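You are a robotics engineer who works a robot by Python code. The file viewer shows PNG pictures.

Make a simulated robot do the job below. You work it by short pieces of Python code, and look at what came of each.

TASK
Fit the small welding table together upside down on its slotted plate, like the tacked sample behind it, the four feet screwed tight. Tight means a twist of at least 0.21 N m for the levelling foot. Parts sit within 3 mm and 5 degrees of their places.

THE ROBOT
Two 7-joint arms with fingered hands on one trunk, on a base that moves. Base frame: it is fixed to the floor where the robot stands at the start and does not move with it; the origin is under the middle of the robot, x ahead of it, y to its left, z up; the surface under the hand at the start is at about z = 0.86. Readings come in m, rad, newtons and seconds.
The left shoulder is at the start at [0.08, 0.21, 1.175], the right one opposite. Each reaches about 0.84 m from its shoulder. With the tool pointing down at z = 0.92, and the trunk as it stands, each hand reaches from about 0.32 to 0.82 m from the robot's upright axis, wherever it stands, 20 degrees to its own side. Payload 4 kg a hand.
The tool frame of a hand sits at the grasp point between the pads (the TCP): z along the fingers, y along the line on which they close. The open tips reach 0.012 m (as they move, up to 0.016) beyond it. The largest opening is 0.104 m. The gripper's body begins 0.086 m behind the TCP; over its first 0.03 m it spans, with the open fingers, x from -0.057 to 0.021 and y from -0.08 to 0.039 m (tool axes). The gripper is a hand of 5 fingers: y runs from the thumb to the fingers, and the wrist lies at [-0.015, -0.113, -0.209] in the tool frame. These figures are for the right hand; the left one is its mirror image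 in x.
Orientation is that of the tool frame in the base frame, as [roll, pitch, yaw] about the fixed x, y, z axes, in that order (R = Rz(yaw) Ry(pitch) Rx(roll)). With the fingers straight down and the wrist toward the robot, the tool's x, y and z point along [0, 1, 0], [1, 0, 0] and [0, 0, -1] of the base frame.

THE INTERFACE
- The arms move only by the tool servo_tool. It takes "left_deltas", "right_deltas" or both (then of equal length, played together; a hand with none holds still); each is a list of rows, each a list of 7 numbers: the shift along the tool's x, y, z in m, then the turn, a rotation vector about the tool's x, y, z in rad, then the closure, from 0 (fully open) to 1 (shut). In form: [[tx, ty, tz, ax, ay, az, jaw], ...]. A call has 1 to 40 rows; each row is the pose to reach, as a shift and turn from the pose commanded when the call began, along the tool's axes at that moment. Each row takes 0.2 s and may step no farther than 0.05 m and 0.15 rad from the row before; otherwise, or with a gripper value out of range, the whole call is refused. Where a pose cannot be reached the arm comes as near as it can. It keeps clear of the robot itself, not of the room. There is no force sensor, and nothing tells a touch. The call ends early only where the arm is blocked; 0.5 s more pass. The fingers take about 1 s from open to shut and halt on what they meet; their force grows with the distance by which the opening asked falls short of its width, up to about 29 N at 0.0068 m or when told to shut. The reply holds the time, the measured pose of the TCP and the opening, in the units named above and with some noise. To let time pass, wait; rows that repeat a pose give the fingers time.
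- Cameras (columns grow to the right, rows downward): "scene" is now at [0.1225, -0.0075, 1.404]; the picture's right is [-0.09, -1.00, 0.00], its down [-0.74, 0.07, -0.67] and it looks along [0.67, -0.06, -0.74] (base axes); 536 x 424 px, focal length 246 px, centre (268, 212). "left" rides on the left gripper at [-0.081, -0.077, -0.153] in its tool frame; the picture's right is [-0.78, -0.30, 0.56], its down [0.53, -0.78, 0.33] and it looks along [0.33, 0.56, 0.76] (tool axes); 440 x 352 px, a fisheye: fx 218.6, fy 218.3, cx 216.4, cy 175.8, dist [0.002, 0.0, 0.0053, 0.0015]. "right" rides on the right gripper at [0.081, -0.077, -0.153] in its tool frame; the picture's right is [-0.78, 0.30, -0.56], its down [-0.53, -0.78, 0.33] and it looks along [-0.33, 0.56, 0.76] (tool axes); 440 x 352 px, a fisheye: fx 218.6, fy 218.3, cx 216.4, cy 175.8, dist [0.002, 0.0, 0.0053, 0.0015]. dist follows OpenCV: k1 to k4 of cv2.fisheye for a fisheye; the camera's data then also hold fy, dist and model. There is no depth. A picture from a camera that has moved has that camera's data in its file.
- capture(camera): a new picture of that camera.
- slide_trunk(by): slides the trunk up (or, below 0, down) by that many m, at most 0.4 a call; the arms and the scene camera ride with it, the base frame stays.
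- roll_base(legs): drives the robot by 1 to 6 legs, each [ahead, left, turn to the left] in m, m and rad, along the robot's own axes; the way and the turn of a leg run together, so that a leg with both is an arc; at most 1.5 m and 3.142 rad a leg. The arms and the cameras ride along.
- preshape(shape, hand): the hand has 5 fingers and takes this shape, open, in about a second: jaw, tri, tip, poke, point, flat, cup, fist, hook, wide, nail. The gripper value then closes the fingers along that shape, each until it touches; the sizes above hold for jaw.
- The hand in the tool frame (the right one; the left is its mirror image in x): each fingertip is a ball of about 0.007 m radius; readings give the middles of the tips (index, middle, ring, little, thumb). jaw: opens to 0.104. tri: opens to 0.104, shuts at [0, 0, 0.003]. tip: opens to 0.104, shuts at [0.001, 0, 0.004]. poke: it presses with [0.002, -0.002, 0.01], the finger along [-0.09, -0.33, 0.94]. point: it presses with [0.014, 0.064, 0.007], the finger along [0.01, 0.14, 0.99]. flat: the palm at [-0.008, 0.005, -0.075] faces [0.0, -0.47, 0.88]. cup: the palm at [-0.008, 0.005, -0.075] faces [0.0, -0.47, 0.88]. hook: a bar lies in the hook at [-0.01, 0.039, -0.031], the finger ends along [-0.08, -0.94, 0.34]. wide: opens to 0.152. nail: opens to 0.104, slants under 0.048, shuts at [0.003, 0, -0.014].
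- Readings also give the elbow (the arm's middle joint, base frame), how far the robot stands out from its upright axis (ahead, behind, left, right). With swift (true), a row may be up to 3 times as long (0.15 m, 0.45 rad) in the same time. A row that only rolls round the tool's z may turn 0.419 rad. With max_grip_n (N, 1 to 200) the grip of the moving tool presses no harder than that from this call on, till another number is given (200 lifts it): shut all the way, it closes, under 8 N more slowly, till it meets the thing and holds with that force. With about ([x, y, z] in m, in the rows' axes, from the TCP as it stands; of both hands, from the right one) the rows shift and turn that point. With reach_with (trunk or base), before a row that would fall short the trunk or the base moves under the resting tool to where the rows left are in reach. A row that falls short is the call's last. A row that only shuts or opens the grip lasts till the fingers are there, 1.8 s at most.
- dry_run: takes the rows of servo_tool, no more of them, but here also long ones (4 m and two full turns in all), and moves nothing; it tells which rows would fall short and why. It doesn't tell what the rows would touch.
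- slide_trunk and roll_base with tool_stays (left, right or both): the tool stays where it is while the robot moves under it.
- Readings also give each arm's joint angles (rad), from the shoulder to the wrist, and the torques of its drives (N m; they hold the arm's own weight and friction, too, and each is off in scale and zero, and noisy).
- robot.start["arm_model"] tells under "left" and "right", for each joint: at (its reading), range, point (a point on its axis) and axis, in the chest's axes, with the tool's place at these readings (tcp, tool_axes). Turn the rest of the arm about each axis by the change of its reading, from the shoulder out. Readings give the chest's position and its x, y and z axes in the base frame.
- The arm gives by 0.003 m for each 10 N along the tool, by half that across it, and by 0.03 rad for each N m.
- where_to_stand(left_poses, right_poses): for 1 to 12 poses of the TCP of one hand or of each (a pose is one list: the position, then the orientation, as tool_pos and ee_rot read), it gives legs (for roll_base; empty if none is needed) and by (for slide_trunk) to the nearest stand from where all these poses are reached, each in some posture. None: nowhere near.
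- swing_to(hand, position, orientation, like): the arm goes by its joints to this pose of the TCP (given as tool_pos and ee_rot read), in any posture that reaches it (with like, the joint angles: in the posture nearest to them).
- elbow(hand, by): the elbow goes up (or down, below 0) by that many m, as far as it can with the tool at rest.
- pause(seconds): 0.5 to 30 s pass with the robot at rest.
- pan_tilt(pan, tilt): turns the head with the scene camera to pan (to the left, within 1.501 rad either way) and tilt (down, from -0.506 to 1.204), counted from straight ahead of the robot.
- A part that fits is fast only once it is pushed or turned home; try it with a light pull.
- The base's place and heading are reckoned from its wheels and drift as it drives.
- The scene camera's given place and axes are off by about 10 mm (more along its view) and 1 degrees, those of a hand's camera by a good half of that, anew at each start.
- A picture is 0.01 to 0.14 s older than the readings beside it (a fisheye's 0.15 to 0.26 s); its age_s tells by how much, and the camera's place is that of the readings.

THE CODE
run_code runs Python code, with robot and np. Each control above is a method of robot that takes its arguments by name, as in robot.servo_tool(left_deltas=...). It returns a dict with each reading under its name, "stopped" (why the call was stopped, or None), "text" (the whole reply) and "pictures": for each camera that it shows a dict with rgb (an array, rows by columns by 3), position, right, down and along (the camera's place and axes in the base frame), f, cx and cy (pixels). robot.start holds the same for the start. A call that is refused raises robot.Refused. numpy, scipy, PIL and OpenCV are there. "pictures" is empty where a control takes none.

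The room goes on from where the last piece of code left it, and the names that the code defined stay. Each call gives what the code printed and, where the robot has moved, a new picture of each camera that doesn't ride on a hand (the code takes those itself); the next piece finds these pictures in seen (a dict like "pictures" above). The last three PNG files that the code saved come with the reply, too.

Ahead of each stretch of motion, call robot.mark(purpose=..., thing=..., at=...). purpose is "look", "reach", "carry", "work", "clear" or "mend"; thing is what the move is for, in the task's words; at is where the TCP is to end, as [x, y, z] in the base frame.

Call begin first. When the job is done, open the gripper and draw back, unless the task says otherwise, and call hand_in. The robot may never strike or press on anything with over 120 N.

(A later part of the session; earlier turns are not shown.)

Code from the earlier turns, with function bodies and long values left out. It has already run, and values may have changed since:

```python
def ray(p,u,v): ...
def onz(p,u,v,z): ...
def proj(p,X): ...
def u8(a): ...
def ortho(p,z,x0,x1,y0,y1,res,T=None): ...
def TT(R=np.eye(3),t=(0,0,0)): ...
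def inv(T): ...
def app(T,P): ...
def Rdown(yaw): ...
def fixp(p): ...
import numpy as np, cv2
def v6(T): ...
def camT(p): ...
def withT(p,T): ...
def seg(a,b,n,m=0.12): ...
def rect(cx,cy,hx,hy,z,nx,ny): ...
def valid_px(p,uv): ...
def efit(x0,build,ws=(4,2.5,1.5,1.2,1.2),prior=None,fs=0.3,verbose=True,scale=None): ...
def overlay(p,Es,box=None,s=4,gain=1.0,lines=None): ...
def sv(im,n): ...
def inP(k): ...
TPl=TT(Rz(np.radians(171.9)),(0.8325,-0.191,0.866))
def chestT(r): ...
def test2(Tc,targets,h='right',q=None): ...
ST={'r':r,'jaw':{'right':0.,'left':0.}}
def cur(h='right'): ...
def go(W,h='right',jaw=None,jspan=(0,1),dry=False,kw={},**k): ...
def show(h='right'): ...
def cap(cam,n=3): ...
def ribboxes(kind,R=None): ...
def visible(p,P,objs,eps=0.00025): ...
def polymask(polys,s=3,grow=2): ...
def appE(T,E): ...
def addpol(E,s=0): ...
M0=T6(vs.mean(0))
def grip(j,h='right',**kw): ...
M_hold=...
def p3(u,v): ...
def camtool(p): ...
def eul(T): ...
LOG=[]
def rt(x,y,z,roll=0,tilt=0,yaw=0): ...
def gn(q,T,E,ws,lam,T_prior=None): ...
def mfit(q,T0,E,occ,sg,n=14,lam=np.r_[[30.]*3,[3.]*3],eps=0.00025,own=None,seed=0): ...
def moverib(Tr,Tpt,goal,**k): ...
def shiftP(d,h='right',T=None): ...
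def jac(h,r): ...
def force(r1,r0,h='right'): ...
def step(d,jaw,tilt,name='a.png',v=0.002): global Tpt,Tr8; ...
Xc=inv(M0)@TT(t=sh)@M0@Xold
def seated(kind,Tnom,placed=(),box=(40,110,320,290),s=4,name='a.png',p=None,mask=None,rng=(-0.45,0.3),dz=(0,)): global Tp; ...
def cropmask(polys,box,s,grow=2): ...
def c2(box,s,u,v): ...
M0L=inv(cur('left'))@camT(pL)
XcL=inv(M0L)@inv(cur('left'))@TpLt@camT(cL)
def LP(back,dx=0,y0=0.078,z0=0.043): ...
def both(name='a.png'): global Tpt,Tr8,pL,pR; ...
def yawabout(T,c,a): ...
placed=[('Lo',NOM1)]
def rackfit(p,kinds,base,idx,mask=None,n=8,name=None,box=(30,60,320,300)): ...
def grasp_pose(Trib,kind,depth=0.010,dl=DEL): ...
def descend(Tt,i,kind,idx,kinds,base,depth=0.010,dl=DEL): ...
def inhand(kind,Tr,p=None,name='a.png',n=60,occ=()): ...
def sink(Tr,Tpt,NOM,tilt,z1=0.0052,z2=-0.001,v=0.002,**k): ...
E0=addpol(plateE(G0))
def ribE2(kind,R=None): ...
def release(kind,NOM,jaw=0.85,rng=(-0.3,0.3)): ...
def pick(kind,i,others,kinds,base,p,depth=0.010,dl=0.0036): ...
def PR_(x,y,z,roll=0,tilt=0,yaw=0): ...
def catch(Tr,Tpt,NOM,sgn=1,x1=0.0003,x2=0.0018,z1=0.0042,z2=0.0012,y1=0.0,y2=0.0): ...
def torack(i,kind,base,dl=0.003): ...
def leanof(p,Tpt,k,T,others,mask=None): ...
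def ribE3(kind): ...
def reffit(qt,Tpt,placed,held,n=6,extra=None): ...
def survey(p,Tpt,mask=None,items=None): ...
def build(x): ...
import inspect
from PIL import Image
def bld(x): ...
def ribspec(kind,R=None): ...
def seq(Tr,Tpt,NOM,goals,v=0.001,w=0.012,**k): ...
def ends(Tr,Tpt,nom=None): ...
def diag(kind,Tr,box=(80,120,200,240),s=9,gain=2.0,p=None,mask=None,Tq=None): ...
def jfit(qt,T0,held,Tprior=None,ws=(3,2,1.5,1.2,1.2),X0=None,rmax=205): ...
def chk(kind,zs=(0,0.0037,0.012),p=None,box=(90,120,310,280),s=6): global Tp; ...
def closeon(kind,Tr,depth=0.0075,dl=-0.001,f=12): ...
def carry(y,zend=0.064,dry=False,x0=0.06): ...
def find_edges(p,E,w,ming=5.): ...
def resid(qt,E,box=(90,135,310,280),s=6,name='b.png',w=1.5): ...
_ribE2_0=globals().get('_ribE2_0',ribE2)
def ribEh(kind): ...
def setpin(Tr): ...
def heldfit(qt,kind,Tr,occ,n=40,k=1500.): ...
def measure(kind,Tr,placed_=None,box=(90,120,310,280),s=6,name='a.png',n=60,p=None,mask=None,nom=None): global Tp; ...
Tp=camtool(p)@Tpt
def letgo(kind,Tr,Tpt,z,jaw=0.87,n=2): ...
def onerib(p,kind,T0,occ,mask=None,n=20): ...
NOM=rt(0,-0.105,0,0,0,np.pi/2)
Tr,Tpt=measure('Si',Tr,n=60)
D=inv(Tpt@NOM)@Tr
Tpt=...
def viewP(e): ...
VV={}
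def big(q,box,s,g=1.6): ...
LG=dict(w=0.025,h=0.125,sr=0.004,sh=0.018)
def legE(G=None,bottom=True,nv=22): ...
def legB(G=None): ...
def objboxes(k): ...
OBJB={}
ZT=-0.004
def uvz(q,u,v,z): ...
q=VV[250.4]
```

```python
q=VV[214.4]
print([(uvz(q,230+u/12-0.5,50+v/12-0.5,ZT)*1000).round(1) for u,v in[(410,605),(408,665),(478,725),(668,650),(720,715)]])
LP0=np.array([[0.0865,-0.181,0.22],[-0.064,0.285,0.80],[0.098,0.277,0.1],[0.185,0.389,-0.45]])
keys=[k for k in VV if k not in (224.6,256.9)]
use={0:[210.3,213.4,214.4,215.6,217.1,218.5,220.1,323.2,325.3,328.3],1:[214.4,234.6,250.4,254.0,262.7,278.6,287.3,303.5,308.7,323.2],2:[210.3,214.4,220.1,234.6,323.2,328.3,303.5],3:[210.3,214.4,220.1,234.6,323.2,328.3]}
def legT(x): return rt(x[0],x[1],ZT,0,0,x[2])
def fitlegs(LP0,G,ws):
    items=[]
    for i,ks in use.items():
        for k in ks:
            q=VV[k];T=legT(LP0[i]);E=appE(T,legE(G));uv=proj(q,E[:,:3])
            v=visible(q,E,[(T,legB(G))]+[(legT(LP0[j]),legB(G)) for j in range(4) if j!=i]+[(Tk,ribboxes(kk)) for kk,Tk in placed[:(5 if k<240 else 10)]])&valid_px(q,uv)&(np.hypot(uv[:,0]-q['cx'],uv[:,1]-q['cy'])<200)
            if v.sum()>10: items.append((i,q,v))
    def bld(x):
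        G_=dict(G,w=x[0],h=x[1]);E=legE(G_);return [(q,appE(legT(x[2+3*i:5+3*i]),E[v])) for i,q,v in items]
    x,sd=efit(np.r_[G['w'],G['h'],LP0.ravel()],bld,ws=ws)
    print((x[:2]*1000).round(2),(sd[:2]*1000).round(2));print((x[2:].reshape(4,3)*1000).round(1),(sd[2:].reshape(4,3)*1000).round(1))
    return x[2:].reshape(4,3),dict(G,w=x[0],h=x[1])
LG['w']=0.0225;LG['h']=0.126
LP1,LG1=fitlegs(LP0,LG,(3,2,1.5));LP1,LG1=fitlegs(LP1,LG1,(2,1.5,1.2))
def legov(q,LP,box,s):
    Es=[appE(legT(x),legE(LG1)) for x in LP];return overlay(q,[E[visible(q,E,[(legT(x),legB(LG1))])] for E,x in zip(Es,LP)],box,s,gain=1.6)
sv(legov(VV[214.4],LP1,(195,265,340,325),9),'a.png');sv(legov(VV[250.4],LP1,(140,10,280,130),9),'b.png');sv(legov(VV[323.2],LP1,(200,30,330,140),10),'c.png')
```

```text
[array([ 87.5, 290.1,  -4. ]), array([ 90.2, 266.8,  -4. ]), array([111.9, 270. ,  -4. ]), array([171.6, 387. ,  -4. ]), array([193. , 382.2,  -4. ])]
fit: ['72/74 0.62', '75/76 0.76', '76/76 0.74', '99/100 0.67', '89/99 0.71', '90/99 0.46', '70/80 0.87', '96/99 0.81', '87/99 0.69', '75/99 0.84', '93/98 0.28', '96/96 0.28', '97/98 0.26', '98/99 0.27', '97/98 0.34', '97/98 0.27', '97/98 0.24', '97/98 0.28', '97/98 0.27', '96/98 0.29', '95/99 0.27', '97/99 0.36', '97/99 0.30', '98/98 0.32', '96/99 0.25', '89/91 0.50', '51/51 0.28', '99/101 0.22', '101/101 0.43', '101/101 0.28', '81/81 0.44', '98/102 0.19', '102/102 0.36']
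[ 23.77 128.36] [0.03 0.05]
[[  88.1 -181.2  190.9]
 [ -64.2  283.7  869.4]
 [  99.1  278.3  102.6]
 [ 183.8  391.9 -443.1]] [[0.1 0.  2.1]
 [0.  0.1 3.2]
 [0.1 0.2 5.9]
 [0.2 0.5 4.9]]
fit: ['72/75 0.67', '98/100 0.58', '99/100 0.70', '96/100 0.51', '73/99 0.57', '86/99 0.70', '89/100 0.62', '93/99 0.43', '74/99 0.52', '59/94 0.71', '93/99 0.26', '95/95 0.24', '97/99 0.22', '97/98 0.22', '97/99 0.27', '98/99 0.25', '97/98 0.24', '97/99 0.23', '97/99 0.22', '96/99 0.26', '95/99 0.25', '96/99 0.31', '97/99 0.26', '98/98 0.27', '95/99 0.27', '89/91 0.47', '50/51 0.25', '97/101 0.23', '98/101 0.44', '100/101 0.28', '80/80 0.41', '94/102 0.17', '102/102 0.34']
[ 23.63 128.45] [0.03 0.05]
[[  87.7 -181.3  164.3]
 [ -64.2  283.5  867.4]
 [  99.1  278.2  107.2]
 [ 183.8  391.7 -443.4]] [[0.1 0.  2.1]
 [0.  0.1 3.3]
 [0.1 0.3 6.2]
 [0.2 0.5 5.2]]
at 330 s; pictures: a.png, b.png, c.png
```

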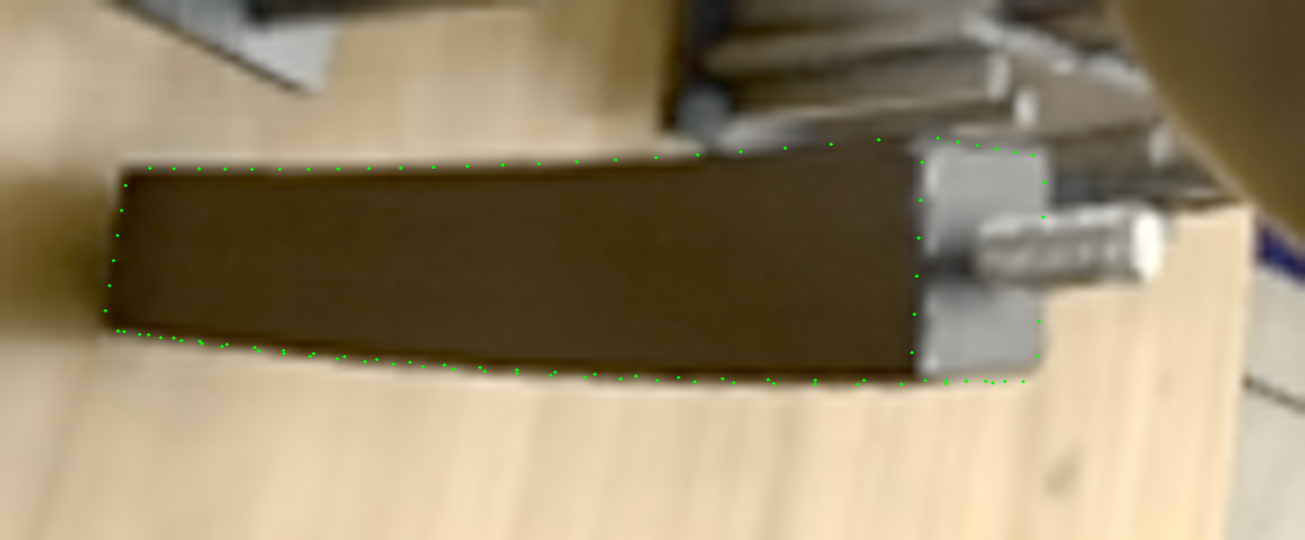

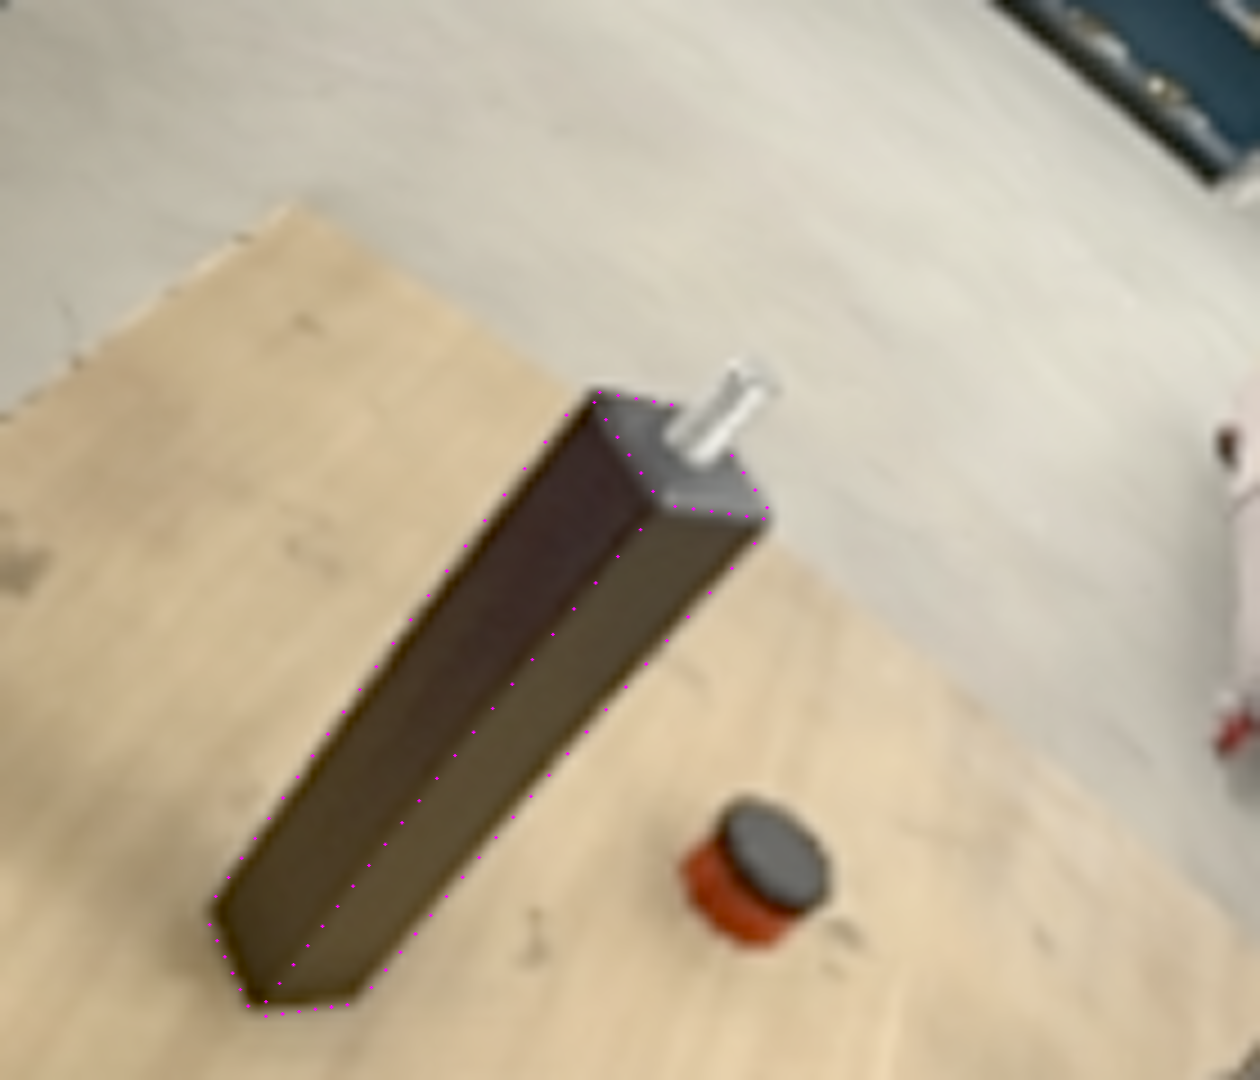

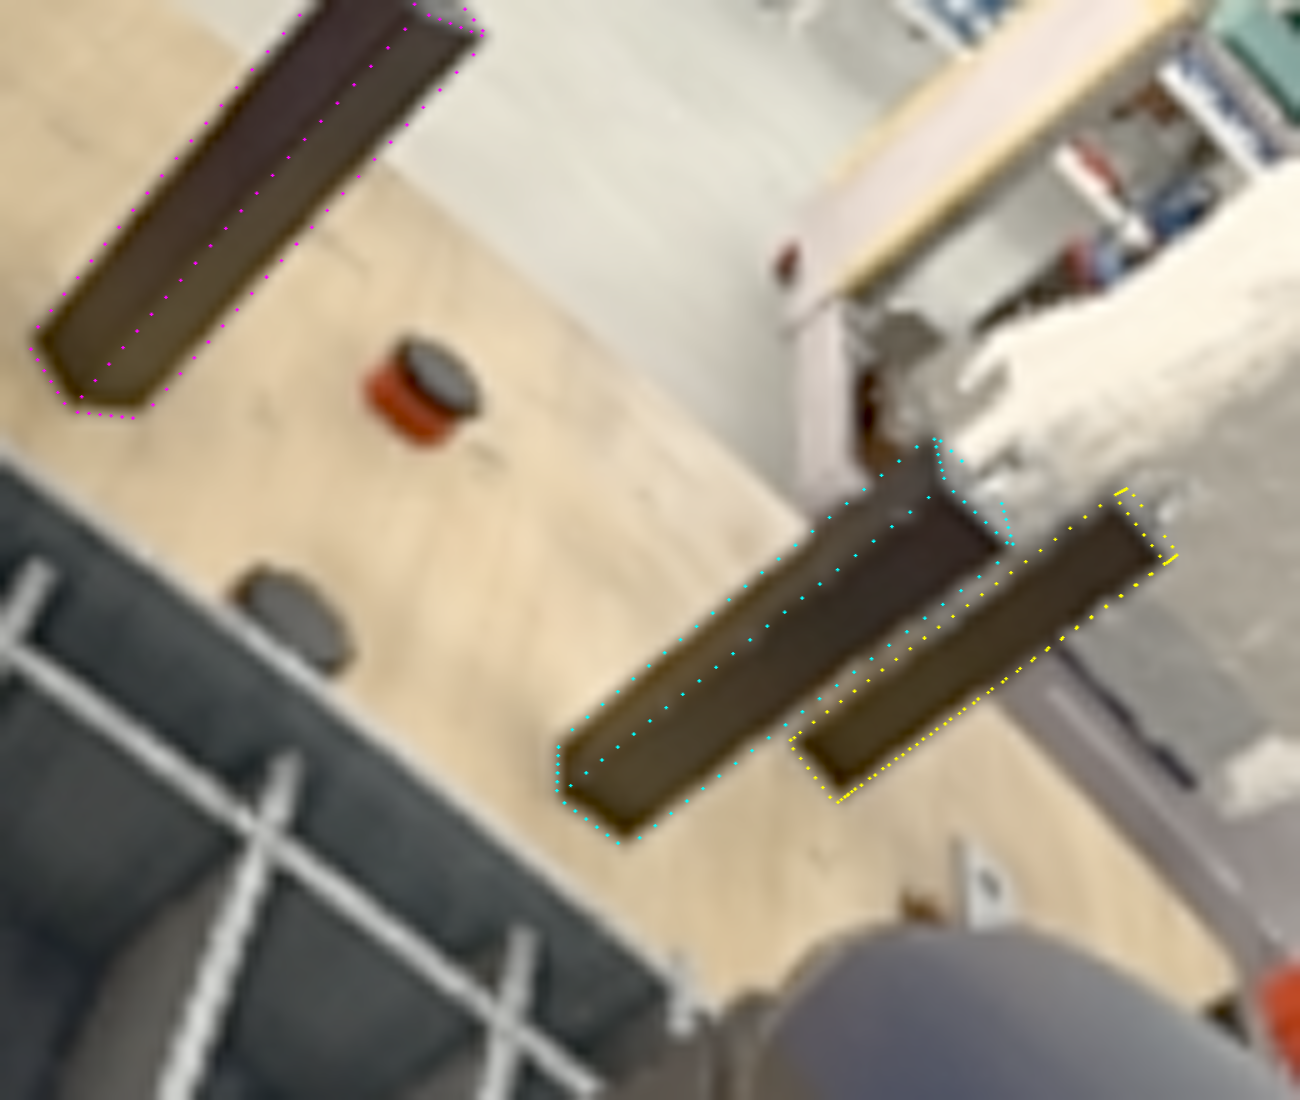

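```python
LG.update(w=0.0238,h=0.1284,sh=0.02);LP=LP1.copy();LP[0,2]=0.19
q_=np.array(ST['r']['right_joint angles'])
for yw in (np.pi/2,0):
    test2(chestT(ST['r']),{'over':(0.088,-0.181,0.168,yw+0.19),'grasp':(0.088,-0.181,0.11,yw+0.19),'hi':(0.07,-0.12,0.185,yw),'in':(0.07,-0.12,0.115,yw)},q=q_)
ps=cap('scene',4)
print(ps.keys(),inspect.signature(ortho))
Image.fromarray(u8(ps['rgb'])).resize((1340,1060),Image.LANCZOS).save('a.png')
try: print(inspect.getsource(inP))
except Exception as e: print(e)
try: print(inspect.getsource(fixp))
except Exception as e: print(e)
```

```text
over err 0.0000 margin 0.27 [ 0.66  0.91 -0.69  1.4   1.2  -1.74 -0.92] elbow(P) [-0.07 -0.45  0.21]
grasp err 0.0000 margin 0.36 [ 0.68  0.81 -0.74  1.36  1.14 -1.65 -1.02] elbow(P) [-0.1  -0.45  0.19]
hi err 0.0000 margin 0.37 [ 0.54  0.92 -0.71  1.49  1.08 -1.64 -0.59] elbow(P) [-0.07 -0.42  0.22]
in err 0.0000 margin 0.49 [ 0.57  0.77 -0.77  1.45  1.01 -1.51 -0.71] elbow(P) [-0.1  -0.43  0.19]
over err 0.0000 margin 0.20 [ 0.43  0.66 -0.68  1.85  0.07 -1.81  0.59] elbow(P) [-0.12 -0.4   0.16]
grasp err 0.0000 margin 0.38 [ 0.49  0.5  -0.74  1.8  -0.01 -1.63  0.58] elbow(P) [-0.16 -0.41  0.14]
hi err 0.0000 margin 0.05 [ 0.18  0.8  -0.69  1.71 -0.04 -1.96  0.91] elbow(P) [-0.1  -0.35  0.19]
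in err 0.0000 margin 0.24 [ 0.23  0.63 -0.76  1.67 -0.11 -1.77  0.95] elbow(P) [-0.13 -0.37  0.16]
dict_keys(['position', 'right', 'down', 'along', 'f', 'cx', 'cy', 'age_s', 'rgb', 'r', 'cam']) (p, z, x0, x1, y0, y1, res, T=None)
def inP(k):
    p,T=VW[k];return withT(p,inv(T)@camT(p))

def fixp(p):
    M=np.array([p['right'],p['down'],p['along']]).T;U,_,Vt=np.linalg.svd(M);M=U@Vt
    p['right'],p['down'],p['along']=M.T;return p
at 330 s; pictures: a.png
```

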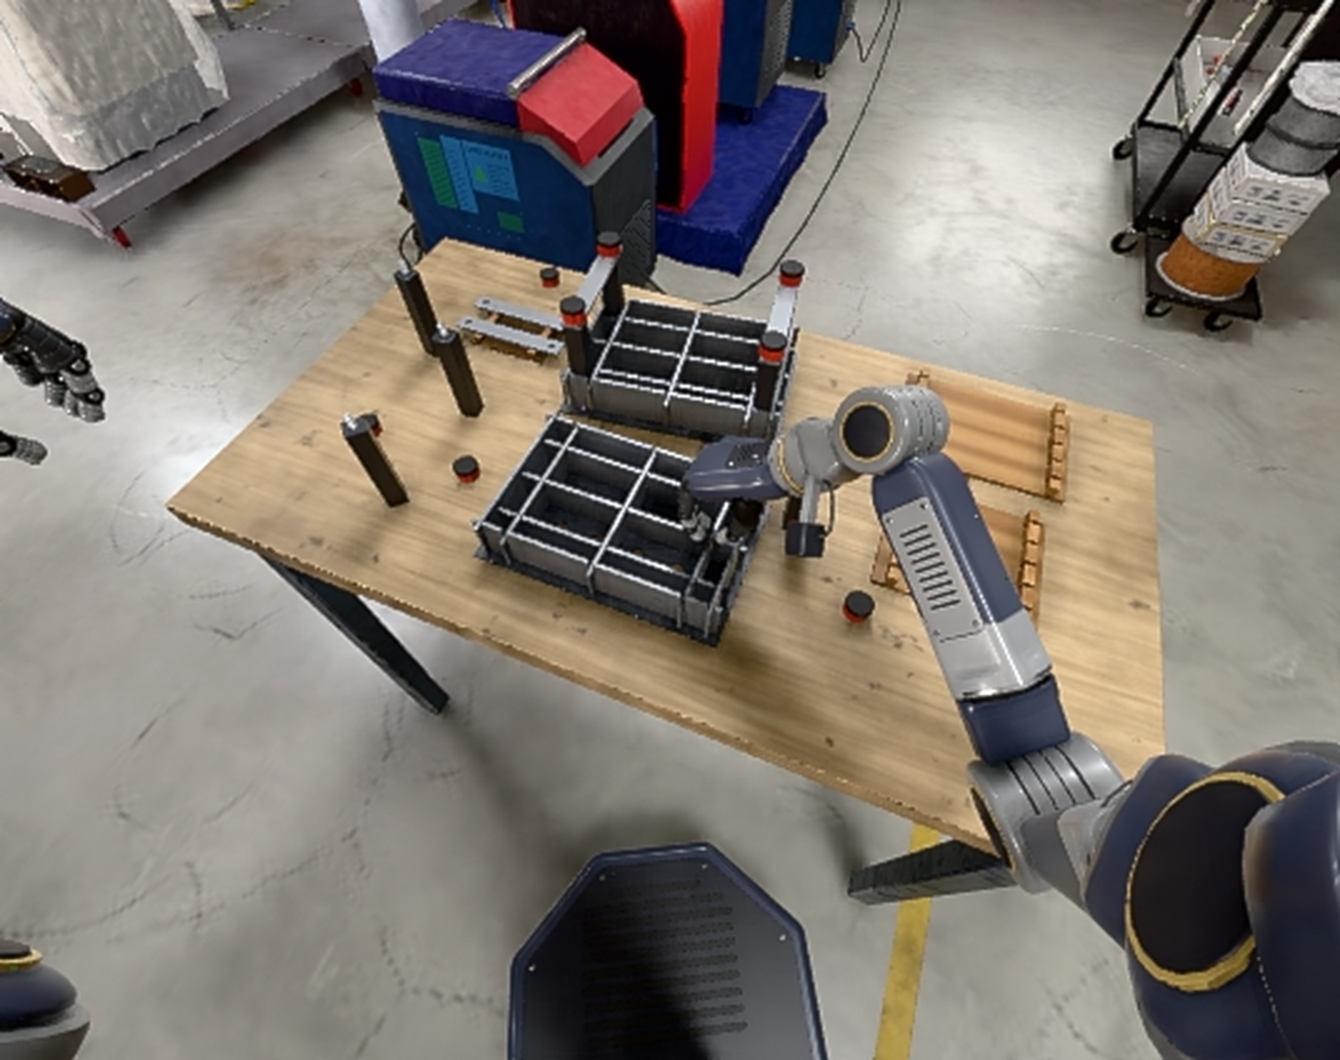

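```python
def scenereg(ps,Tp_,n=12,occ=()):
    q=dict(ps);q['mask']=None;Ev=np.vstack([addpol(E0)[np.maximum(np.abs(E0[:,0])/0.1,np.abs(E0[:,1])/0.15)>0.99]]+[appE(T,addpol(_ribE2_0(k)[:,:6])[np.abs(_ribE2_0(k)[:,2]-ribspec(k)[1])<1e-6]) for k,T in placed if k[0] in 'LS'])
    T,v,s=mfit(q,Tp_,Ev,[(Tp_@T,objboxes(k)) for k,T in placed]+list(occ),np.r_[[0.004]*3,[0.008]*3],n=n,lam=np.r_[[30.]*3,[60.]*3]);print(s,eul(inv(TPl)@T))
    return withT(q,inv(T)@camT(q)),appE(T,Ev)[v],T
qs3=inP('S3');print(eul(inv(camT(qs3))@inv(TPl)@camT(ps)))
qS=withT(ps,camT(qs3))
E_=np.vstack([appE(T,addpol(_ribE2_0(k)[:,:6])[np.abs(_ribE2_0(k)[:,2]-ribspec(k)[1])<1e-6][::4]) for k,T in placed]+[appE(legT(x),legE()) for x in LP])
sv(overlay(qS,[E_],(120,80,380,280),5,gain=1.2),'a.png')
f_=lambda u,v,z:(uvz(qS,u/2.5-0.3,v/2.5-0.3,z)*1000).round(0)
zf=-TPl[2,3];print('floor',zf)
print('top corners',f_(166,505,ZT),f_(440,238,ZT),f_(1152,422,ZT),f_(1163,750,ZT),f_(985,838,ZT),f_(600,680,ZT))
print('legs',f_(440,713,zf),f_(449,695,zf),f_(848,895,zf),f_(850,875,zf))
print('base',[f_(u,v,zf+0.3) for u,v in[(595,853),(705,843),(802,925),(513,965)]])
print('axis',app(inv(TPl),np.array(ST['r']['robot x, y, heading'][:2]+[0])),ST['r']['stands out'],robot.start['stands out'])
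```

```text
[  5.  -52.2 -95.8  15.6  -7.8  -2.4]
floor -0.866
top corners [-209.  420.   -4.] [302. 427.  -4.] [ 305. -530.   -4.] [ -88. -530.   -4.] [-211. -401.   -4.] [-209.  -75.   -4.]
legs [-170.  427. -866.] [-127.  431. -866.] [-173. -504. -866.] [-138. -500. -866.]
base [array([-305.,  -56., -566.]), array([-228., -211., -566.]), array([-276., -383., -566.]), array([-479.,   -9., -566.])]
axis [-0.463  -0.2497 -0.866 ] [0.537, 0.27, 0.549, 0.359] [0.573, 0.27, 0.558, 0.504]
at 330 s; pictures: a.png
```

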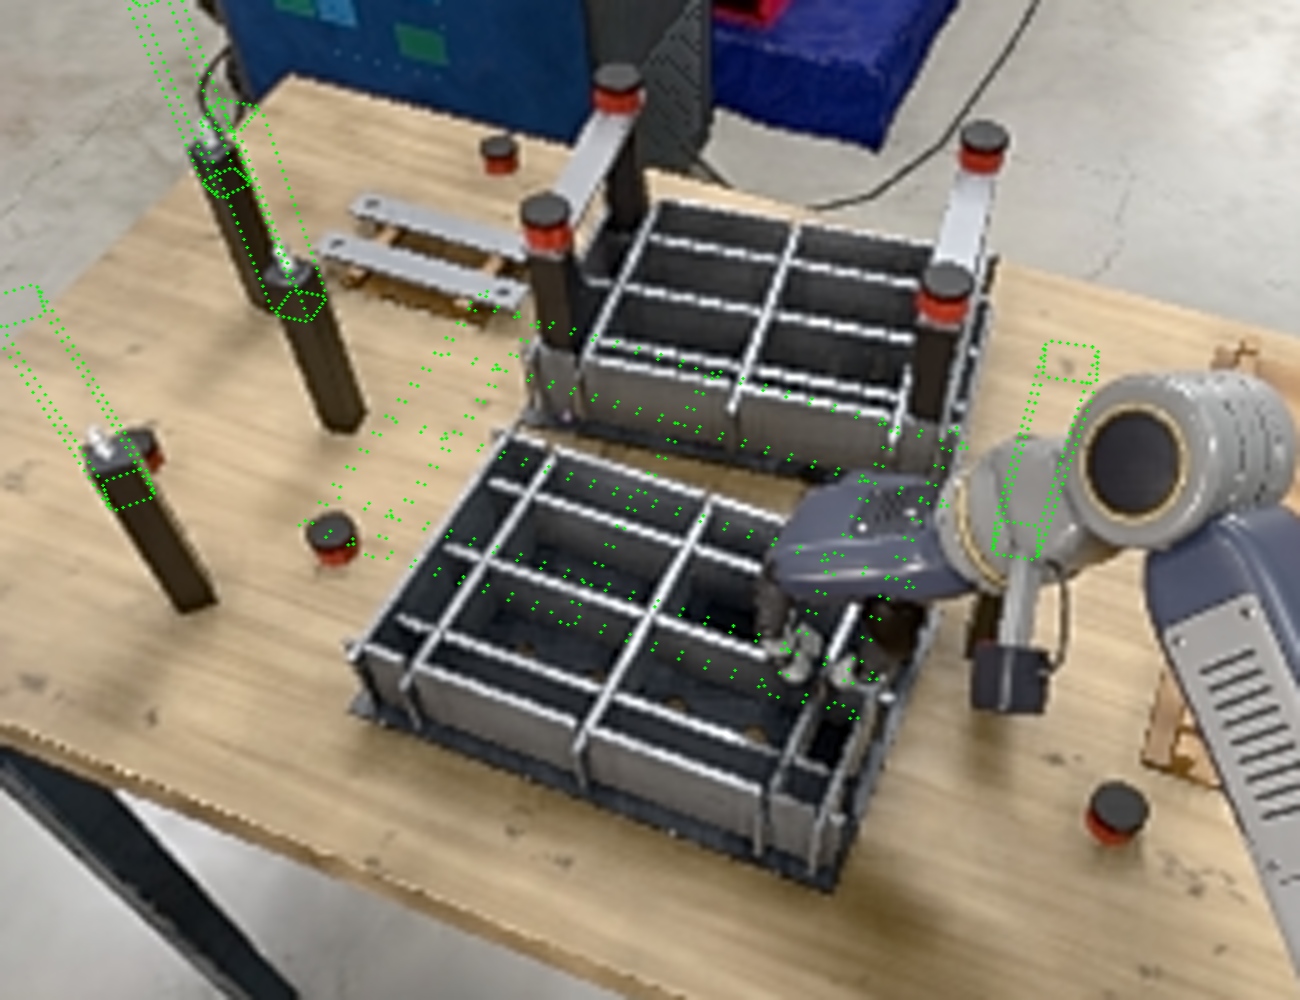

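```python
C0=TT(t=(0,0,0.1))@camT(qs3)
qS,Ev,T_=scenereg(ps,camT(ps)@inv(C0),n=16)
E_=np.vstack([appE(T,addpol(_ribE2_0(k)[:,:6])[np.abs(_ribE2_0(k)[:,2]-ribspec(k)[1])<1e-6][::4]) for k,T in placed]+[appE(legT(x),legE()) for x in LP])
sv(overlay(qS,[E_],(120,80,380,280),5,gain=1.2),'a.png')
print('top corners',f_(166,505,ZT),f_(440,238,ZT),f_(1152,422,ZT),f_(1163,750,ZT),f_(985,838,ZT),f_(600,680,ZT))
print('legs',f_(440,713,zf),f_(449,695,zf),f_(848,895,zf),f_(850,875,zf))
print('base',[f_(u,v,zf+0.3) for u,v in[(595,853),(705,843),(802,925),(513,965)]])
```

```text
1468 pts 0.32 px score 6932 [-2.3  0.1 16.9  6.4 -6.   2.8]
top corners [-181.  539.   -4.] [433. 554.  -4.] [ 435. -590.   -4.] [ -34. -590.   -4.] [-180. -438.   -4.] [-179.  -51.   -4.]
legs [-150.  477. -866.] [-104.  481. -866.] [-150. -520. -866.] [-113. -516. -866.]
base [array([-295.,  -41., -566.]), array([-209., -209., -566.]), array([-261., -396., -566.]), array([-484.,    9., -566.])]
at 330 s; pictures: a.png
```

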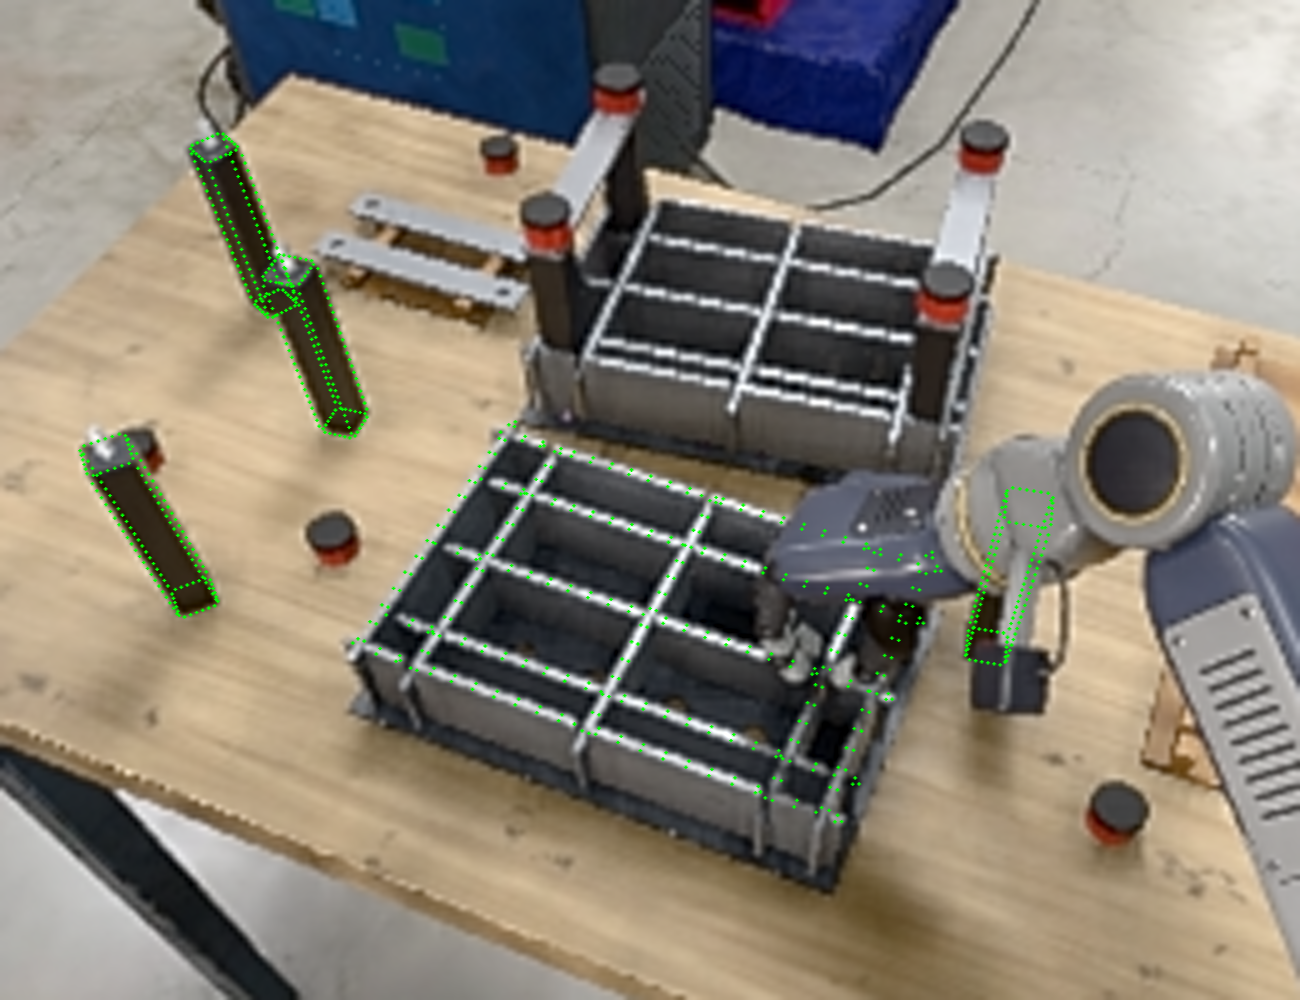

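```python
def PP(x,y,z,yaw=0): return Tp@TT(Rdown(yaw),(x,y,z))
def levelTp():
    global Tp
    e=v6(inv(TPl)@Tp);c=inv(Tp)@cur();Tn=TPl@rt(0,0,0,0.0,0.002,-0.0135);Tn[:3,3]=0;Tn[:3,3]=cur()[:3,3]-Tn[:3,:3]@c[:3,3];Tp=Tn
levelTp();print(eul(inv(TPl)@Tp))
x,y,yw=LP[0];G=PP(x,y,0.112,yw+np.pi/2)
robot.mark(purpose='reach',thing='leg',at=list(map(float,G[:3,3])))
W=[shiftP([0,0,0.04]),PP(0.022,-0.127,0.16,1.62),PP(x,y,0.166,yw+np.pi/2)]
go(W,jaw=0.56,jspan=(0.3,0.8),v=0.035,w=0.12,rad=[0.02,0.03]);show()
p=cap('right',4);Image.fromarray(u8(p['rgb'])).resize((1320,1056),Image.LANCZOS).save('a.png')
```

```text
[ -3.5  -7.3   4.8   0.    2.  -13.5]
off target (tool axes) [ 0.0003 -0.0025  0.0002  0.002   0.001   0.0051]
right P: [  82.1 -192.2  170.4] rpy [ 0.17  0.09 99.82] open 44.8 q [ 0.7   0.9  -0.69  1.45  1.21 -1.76 -0.89] tau [-0.  11.4  1.3  4.1  0.6  0.7 -0. ] elbow [-0.08 -0.46  0.21] t 332.2
at 332 s; pictures: scene, a.png
```

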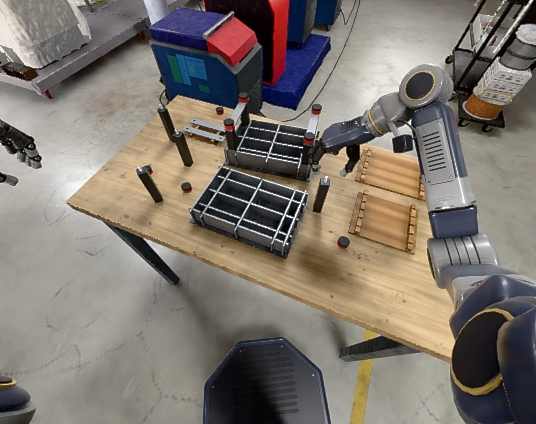

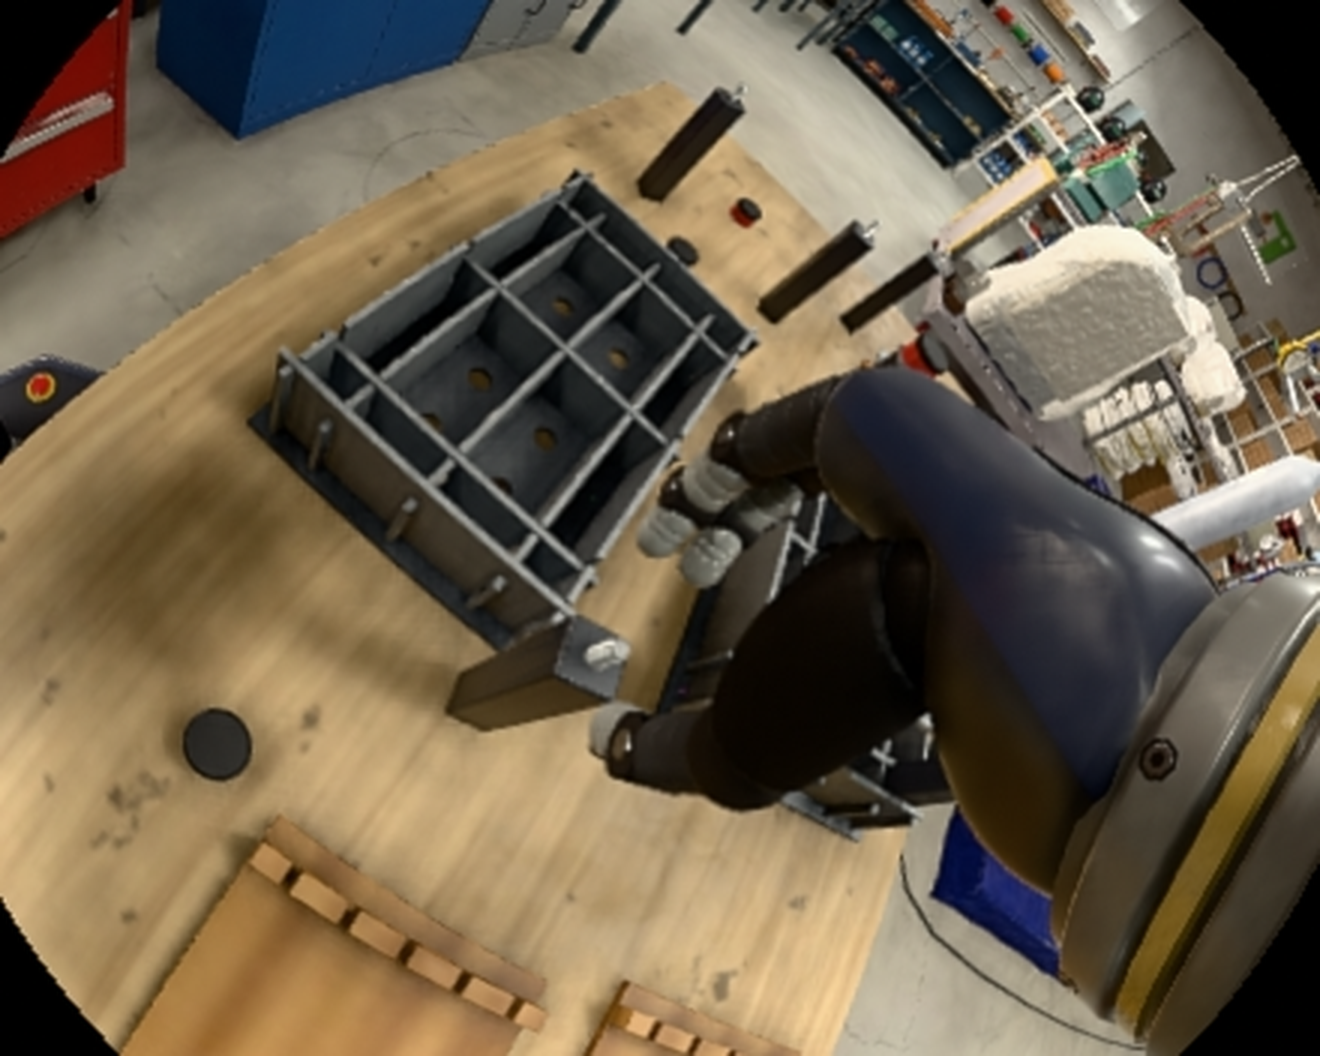

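```python
bodyR=[(815,440),(835,375),(885,362),(1000,410),(1160,510),(1215,585),(1320,565),(1320,1056),(1120,1056),(1050,890),(985,845),(930,750),(915,700),(770,812),(735,810),(700,790),(712,700),(735,640),(790,570),(850,540)]
M_45=polymask([bodyR,[(588,710),(620,698),(660,712),(720,700),(720,800),(620,782),(588,750)],[(632,545),(655,505),(668,475),(710,455),(715,420),(835,372),(830,500),(770,535),(742,560),(715,592),(680,575),(670,560)]],s=3,grow=2)
HE={'right':M0@Xc,'left':M0L@XcL}
def ctool(p):  # tool pose that belongs to the picture
    return camtool(p) if p['cam']=='right' else camT(p)@inv(M0L)
def qtool(p,mask): 
    p['mask']=mask;return withT(p,HE[p['cam']])
def framefit(p,mask,held=(),n=8,sg=1.0):
    global Tp
    qt=qtool(p,mask);T0=inv(ctool(p))@Tp;Ta,_,_=reffit(qt,T0,placed,list(held),n=n);c=jfit(qt,Ta,list(held),T0)
    Tp=ctool(p)@c[0];print('frame',c[3],eul(inv(TPl)@Tp));return qt,c[0],c[4]
def standleg(qt,T0,occ=(),n=20,lam=np.r_[30.,30,300,300,300,3],sg=np.r_[0.0015,0.0015,0.0005,0.002,0.002,0.03]):
    E=legE();T,v,s=mfit(qt,T0,E,list(occ),sg,n=n,lam=lam,own=legB());print('leg',s,eul(inv(T0)@T));return T,appE(T,E)[v]
qt,Tpt,Ev=framefit(p,M_45,[(inv(camtool(p))@Tp@legT(LP[0]),legB())])
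Tl,El=standleg(qt,Tpt@legT(LP[0]));print('leg on plate',eul(inv(Tpt)@Tl))
def leggrasp(Tl,k=1,depth=0.016,dl=-0.0005):
    return Tl@TT(Rdown(k*np.pi/2),(0,0,LG['h']-depth+0.003))@TT(t=(dl,0.001,0))
print('grasp',eul(leggrasp(Tl)))
sv(overlay(qt,[El,Ev[::2]],(70,50,290,270),5,gain=1.4),'a.png')
```

```text
frame 2046 pts 0.27 px [ -2.6  -5.9   3.8  -0.8   1.6 -13.5]
leg 89 pts 0.19 px score 351 [-0.4  0.9 -1.4 -0.2 -0.3 87.4]
leg on plate [  87.1 -180.6   -5.4   -0.2   -0.3  277.4]
grasp [ -2.6   4.   56.6   2.3  -0.6 -89.9]
at 332 s; pictures: a.png
```

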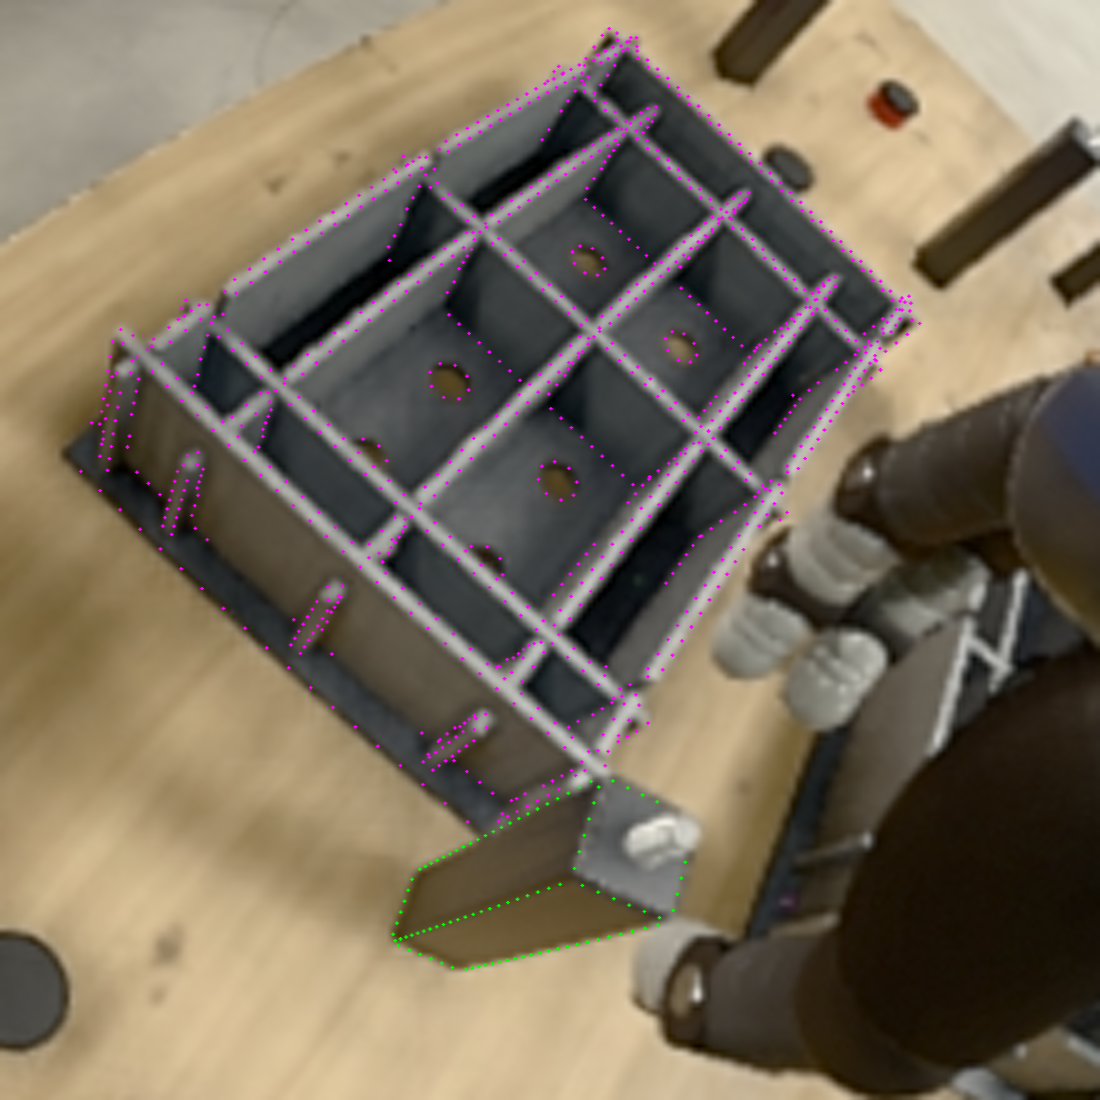

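```python
g=leggrasp(Tl);A=cur();Tb=camtool(p)@Tl
go([A@g@TT(t=(0,0,-0.03)),A@g],v=0.025,w=0.06,rad=0.01);show()
p=cap('right',3);qt=qtool(p,M_45)
Tl,El=standleg(qt,inv(camtool(p))@Tb);print('left to go',eul(leggrasp(Tl)))
sv(overlay(qt,[El],(120,150,300,290),7,gain=1.6),'a.png')
```

```text
right P: [  84.5 -186.1  113.3] rpy [  0.06   0.03 105.03] open 44.7 q [ 0.7   0.83 -0.76  1.36  1.18 -1.69 -1.08] tau [ 0.8 11.8  1.1  4.9  0.9  0.3  0. ] elbow [-0.09 -0.46  0.19] t 333.7
leg 82 pts 0.20 px score 316 [ 0.9 -0.1 -0.9  0.2  0.4 10. ]
left to go [-0.5 -0.5  1.2 -1.6  0.2 -8.4]
at 334 s; pictures: scene, a.png
```

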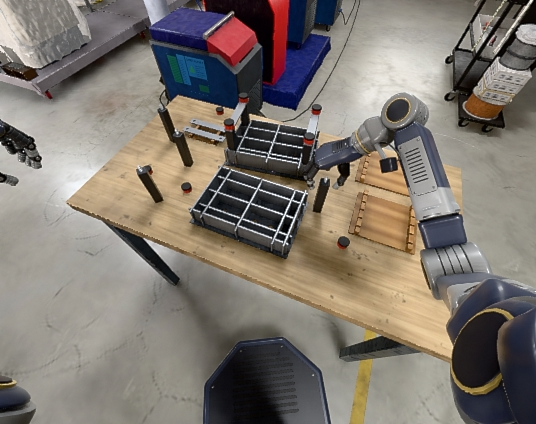

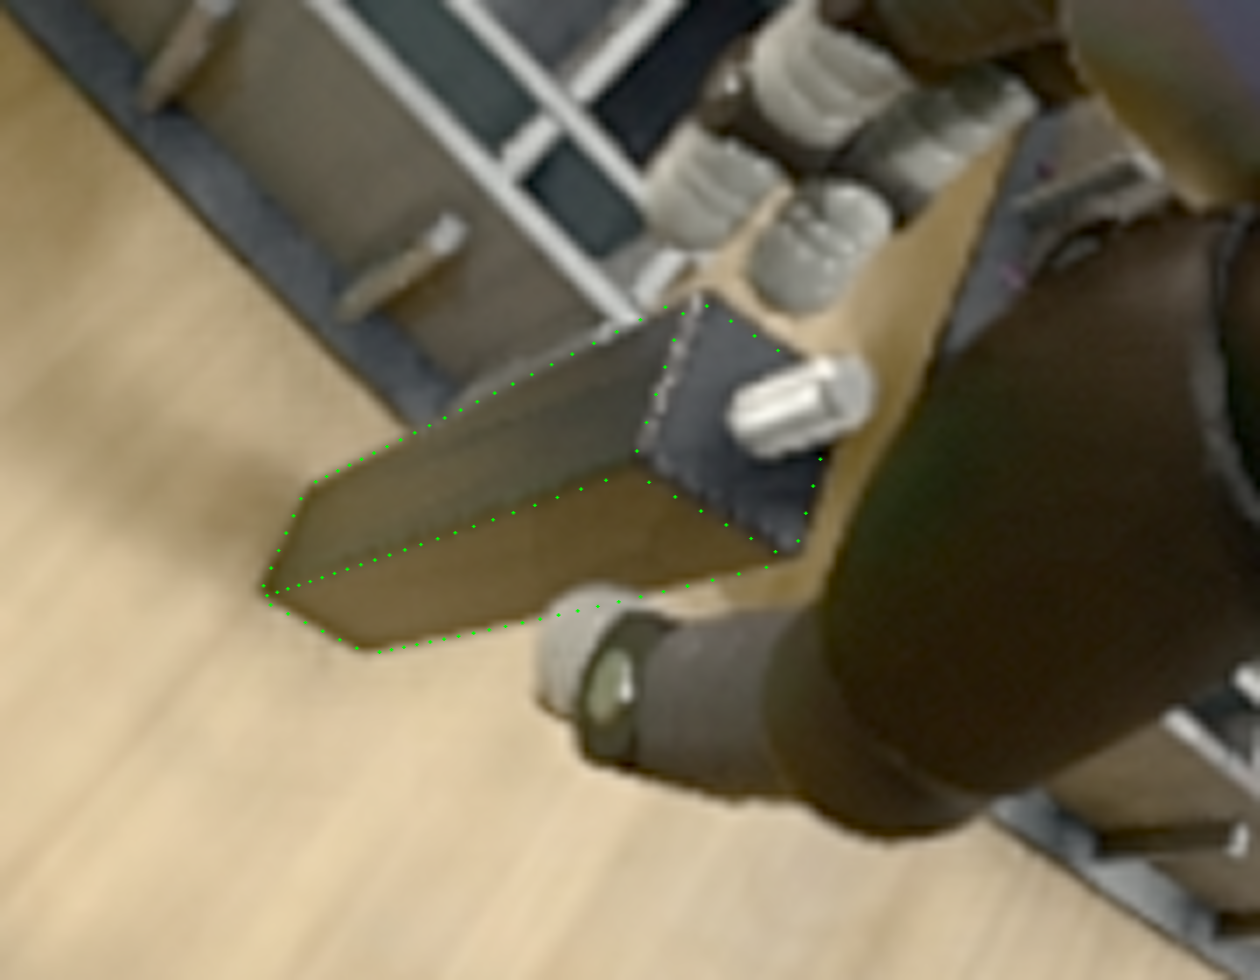

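```python
grip(1.0,max_grip_n=12)
NOM=rt(0.07,-0.12,0,0,0,0)
robot.mark(purpose='carry',thing='leg',at=list(map(float,app(Tp,np.array([0.07,-0.12,0.116])))))
go([shiftP([0,0,0.012]),shiftP([0,0,0.07])],v=0.025,rad=0.005);show()
p=cap('right',4);sv(overlay(p,[],(120,130,300,290),7,gain=1.6),'b.png')
M_leg=polymask([bodyR,[(610,670),(640,655),(670,668),(720,668),(720,790),(640,745),(610,705)],[(650,560),(672,520),(685,490),(715,465),(725,430),(835,372),(830,500),(780,545),(760,580),(730,607),(700,590),(690,578)]],s=3,grow=2)
def heldleg(qt,T0,occ=(),n=50):
    c=app(inv(T0),np.array([0,0,0.003]));E=legE();E[:,:3]-=c;B=legB()-np.r_[c,c]
    T,v,s=mfit(qt,T0@TT(t=c),E,list(occ),np.r_[0.001,0.001,0.0007,0.02,0.02,0.03],n=n,own=B,lam=np.r_[60.,60,100,3,3,3])
    T=T@TT(t=-c);print('leg',s,'moved in hand',eul(TT(t=-c)@inv(T0)@T@TT(t=c)));return T,appE(T,legE())[v]
qt=qtool(p,M_leg);Tl,El=heldleg(qt,Tl);print(eul(inv(Tp)@cur()@Tl),(np.array(ST['r']['right_fingertips'])[[0,1,4]]*1000).round(1).tolist())
resid(qt,El,(120,130,300,290),7,'a.png')
```

```text
right P: [  82.9 -186.1  183.4] rpy [  0.06   0.03 105.03] open 17.6 q [ 0.66  0.96 -0.68  1.4   1.26 -1.8  -0.95] tau [-0.  11.6  1.6  5.1  0.9  0.6  0. ] elbow [-0.06 -0.45  0.23] t 336.6
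leg 72 pts 0.21 px score 332 moved in hand [ 0.9 -1.  -1.7  3.2 17.6 16.4]
[  87.2 -181.3   61.3    4.5   17.1  300.6] [[7.5, 14.4, 3.5], [-9.1, 14.1, 3.0], [-0.1, -21.2, 3.8]]
at 337 s; pictures: scene, b.png, a.png
```

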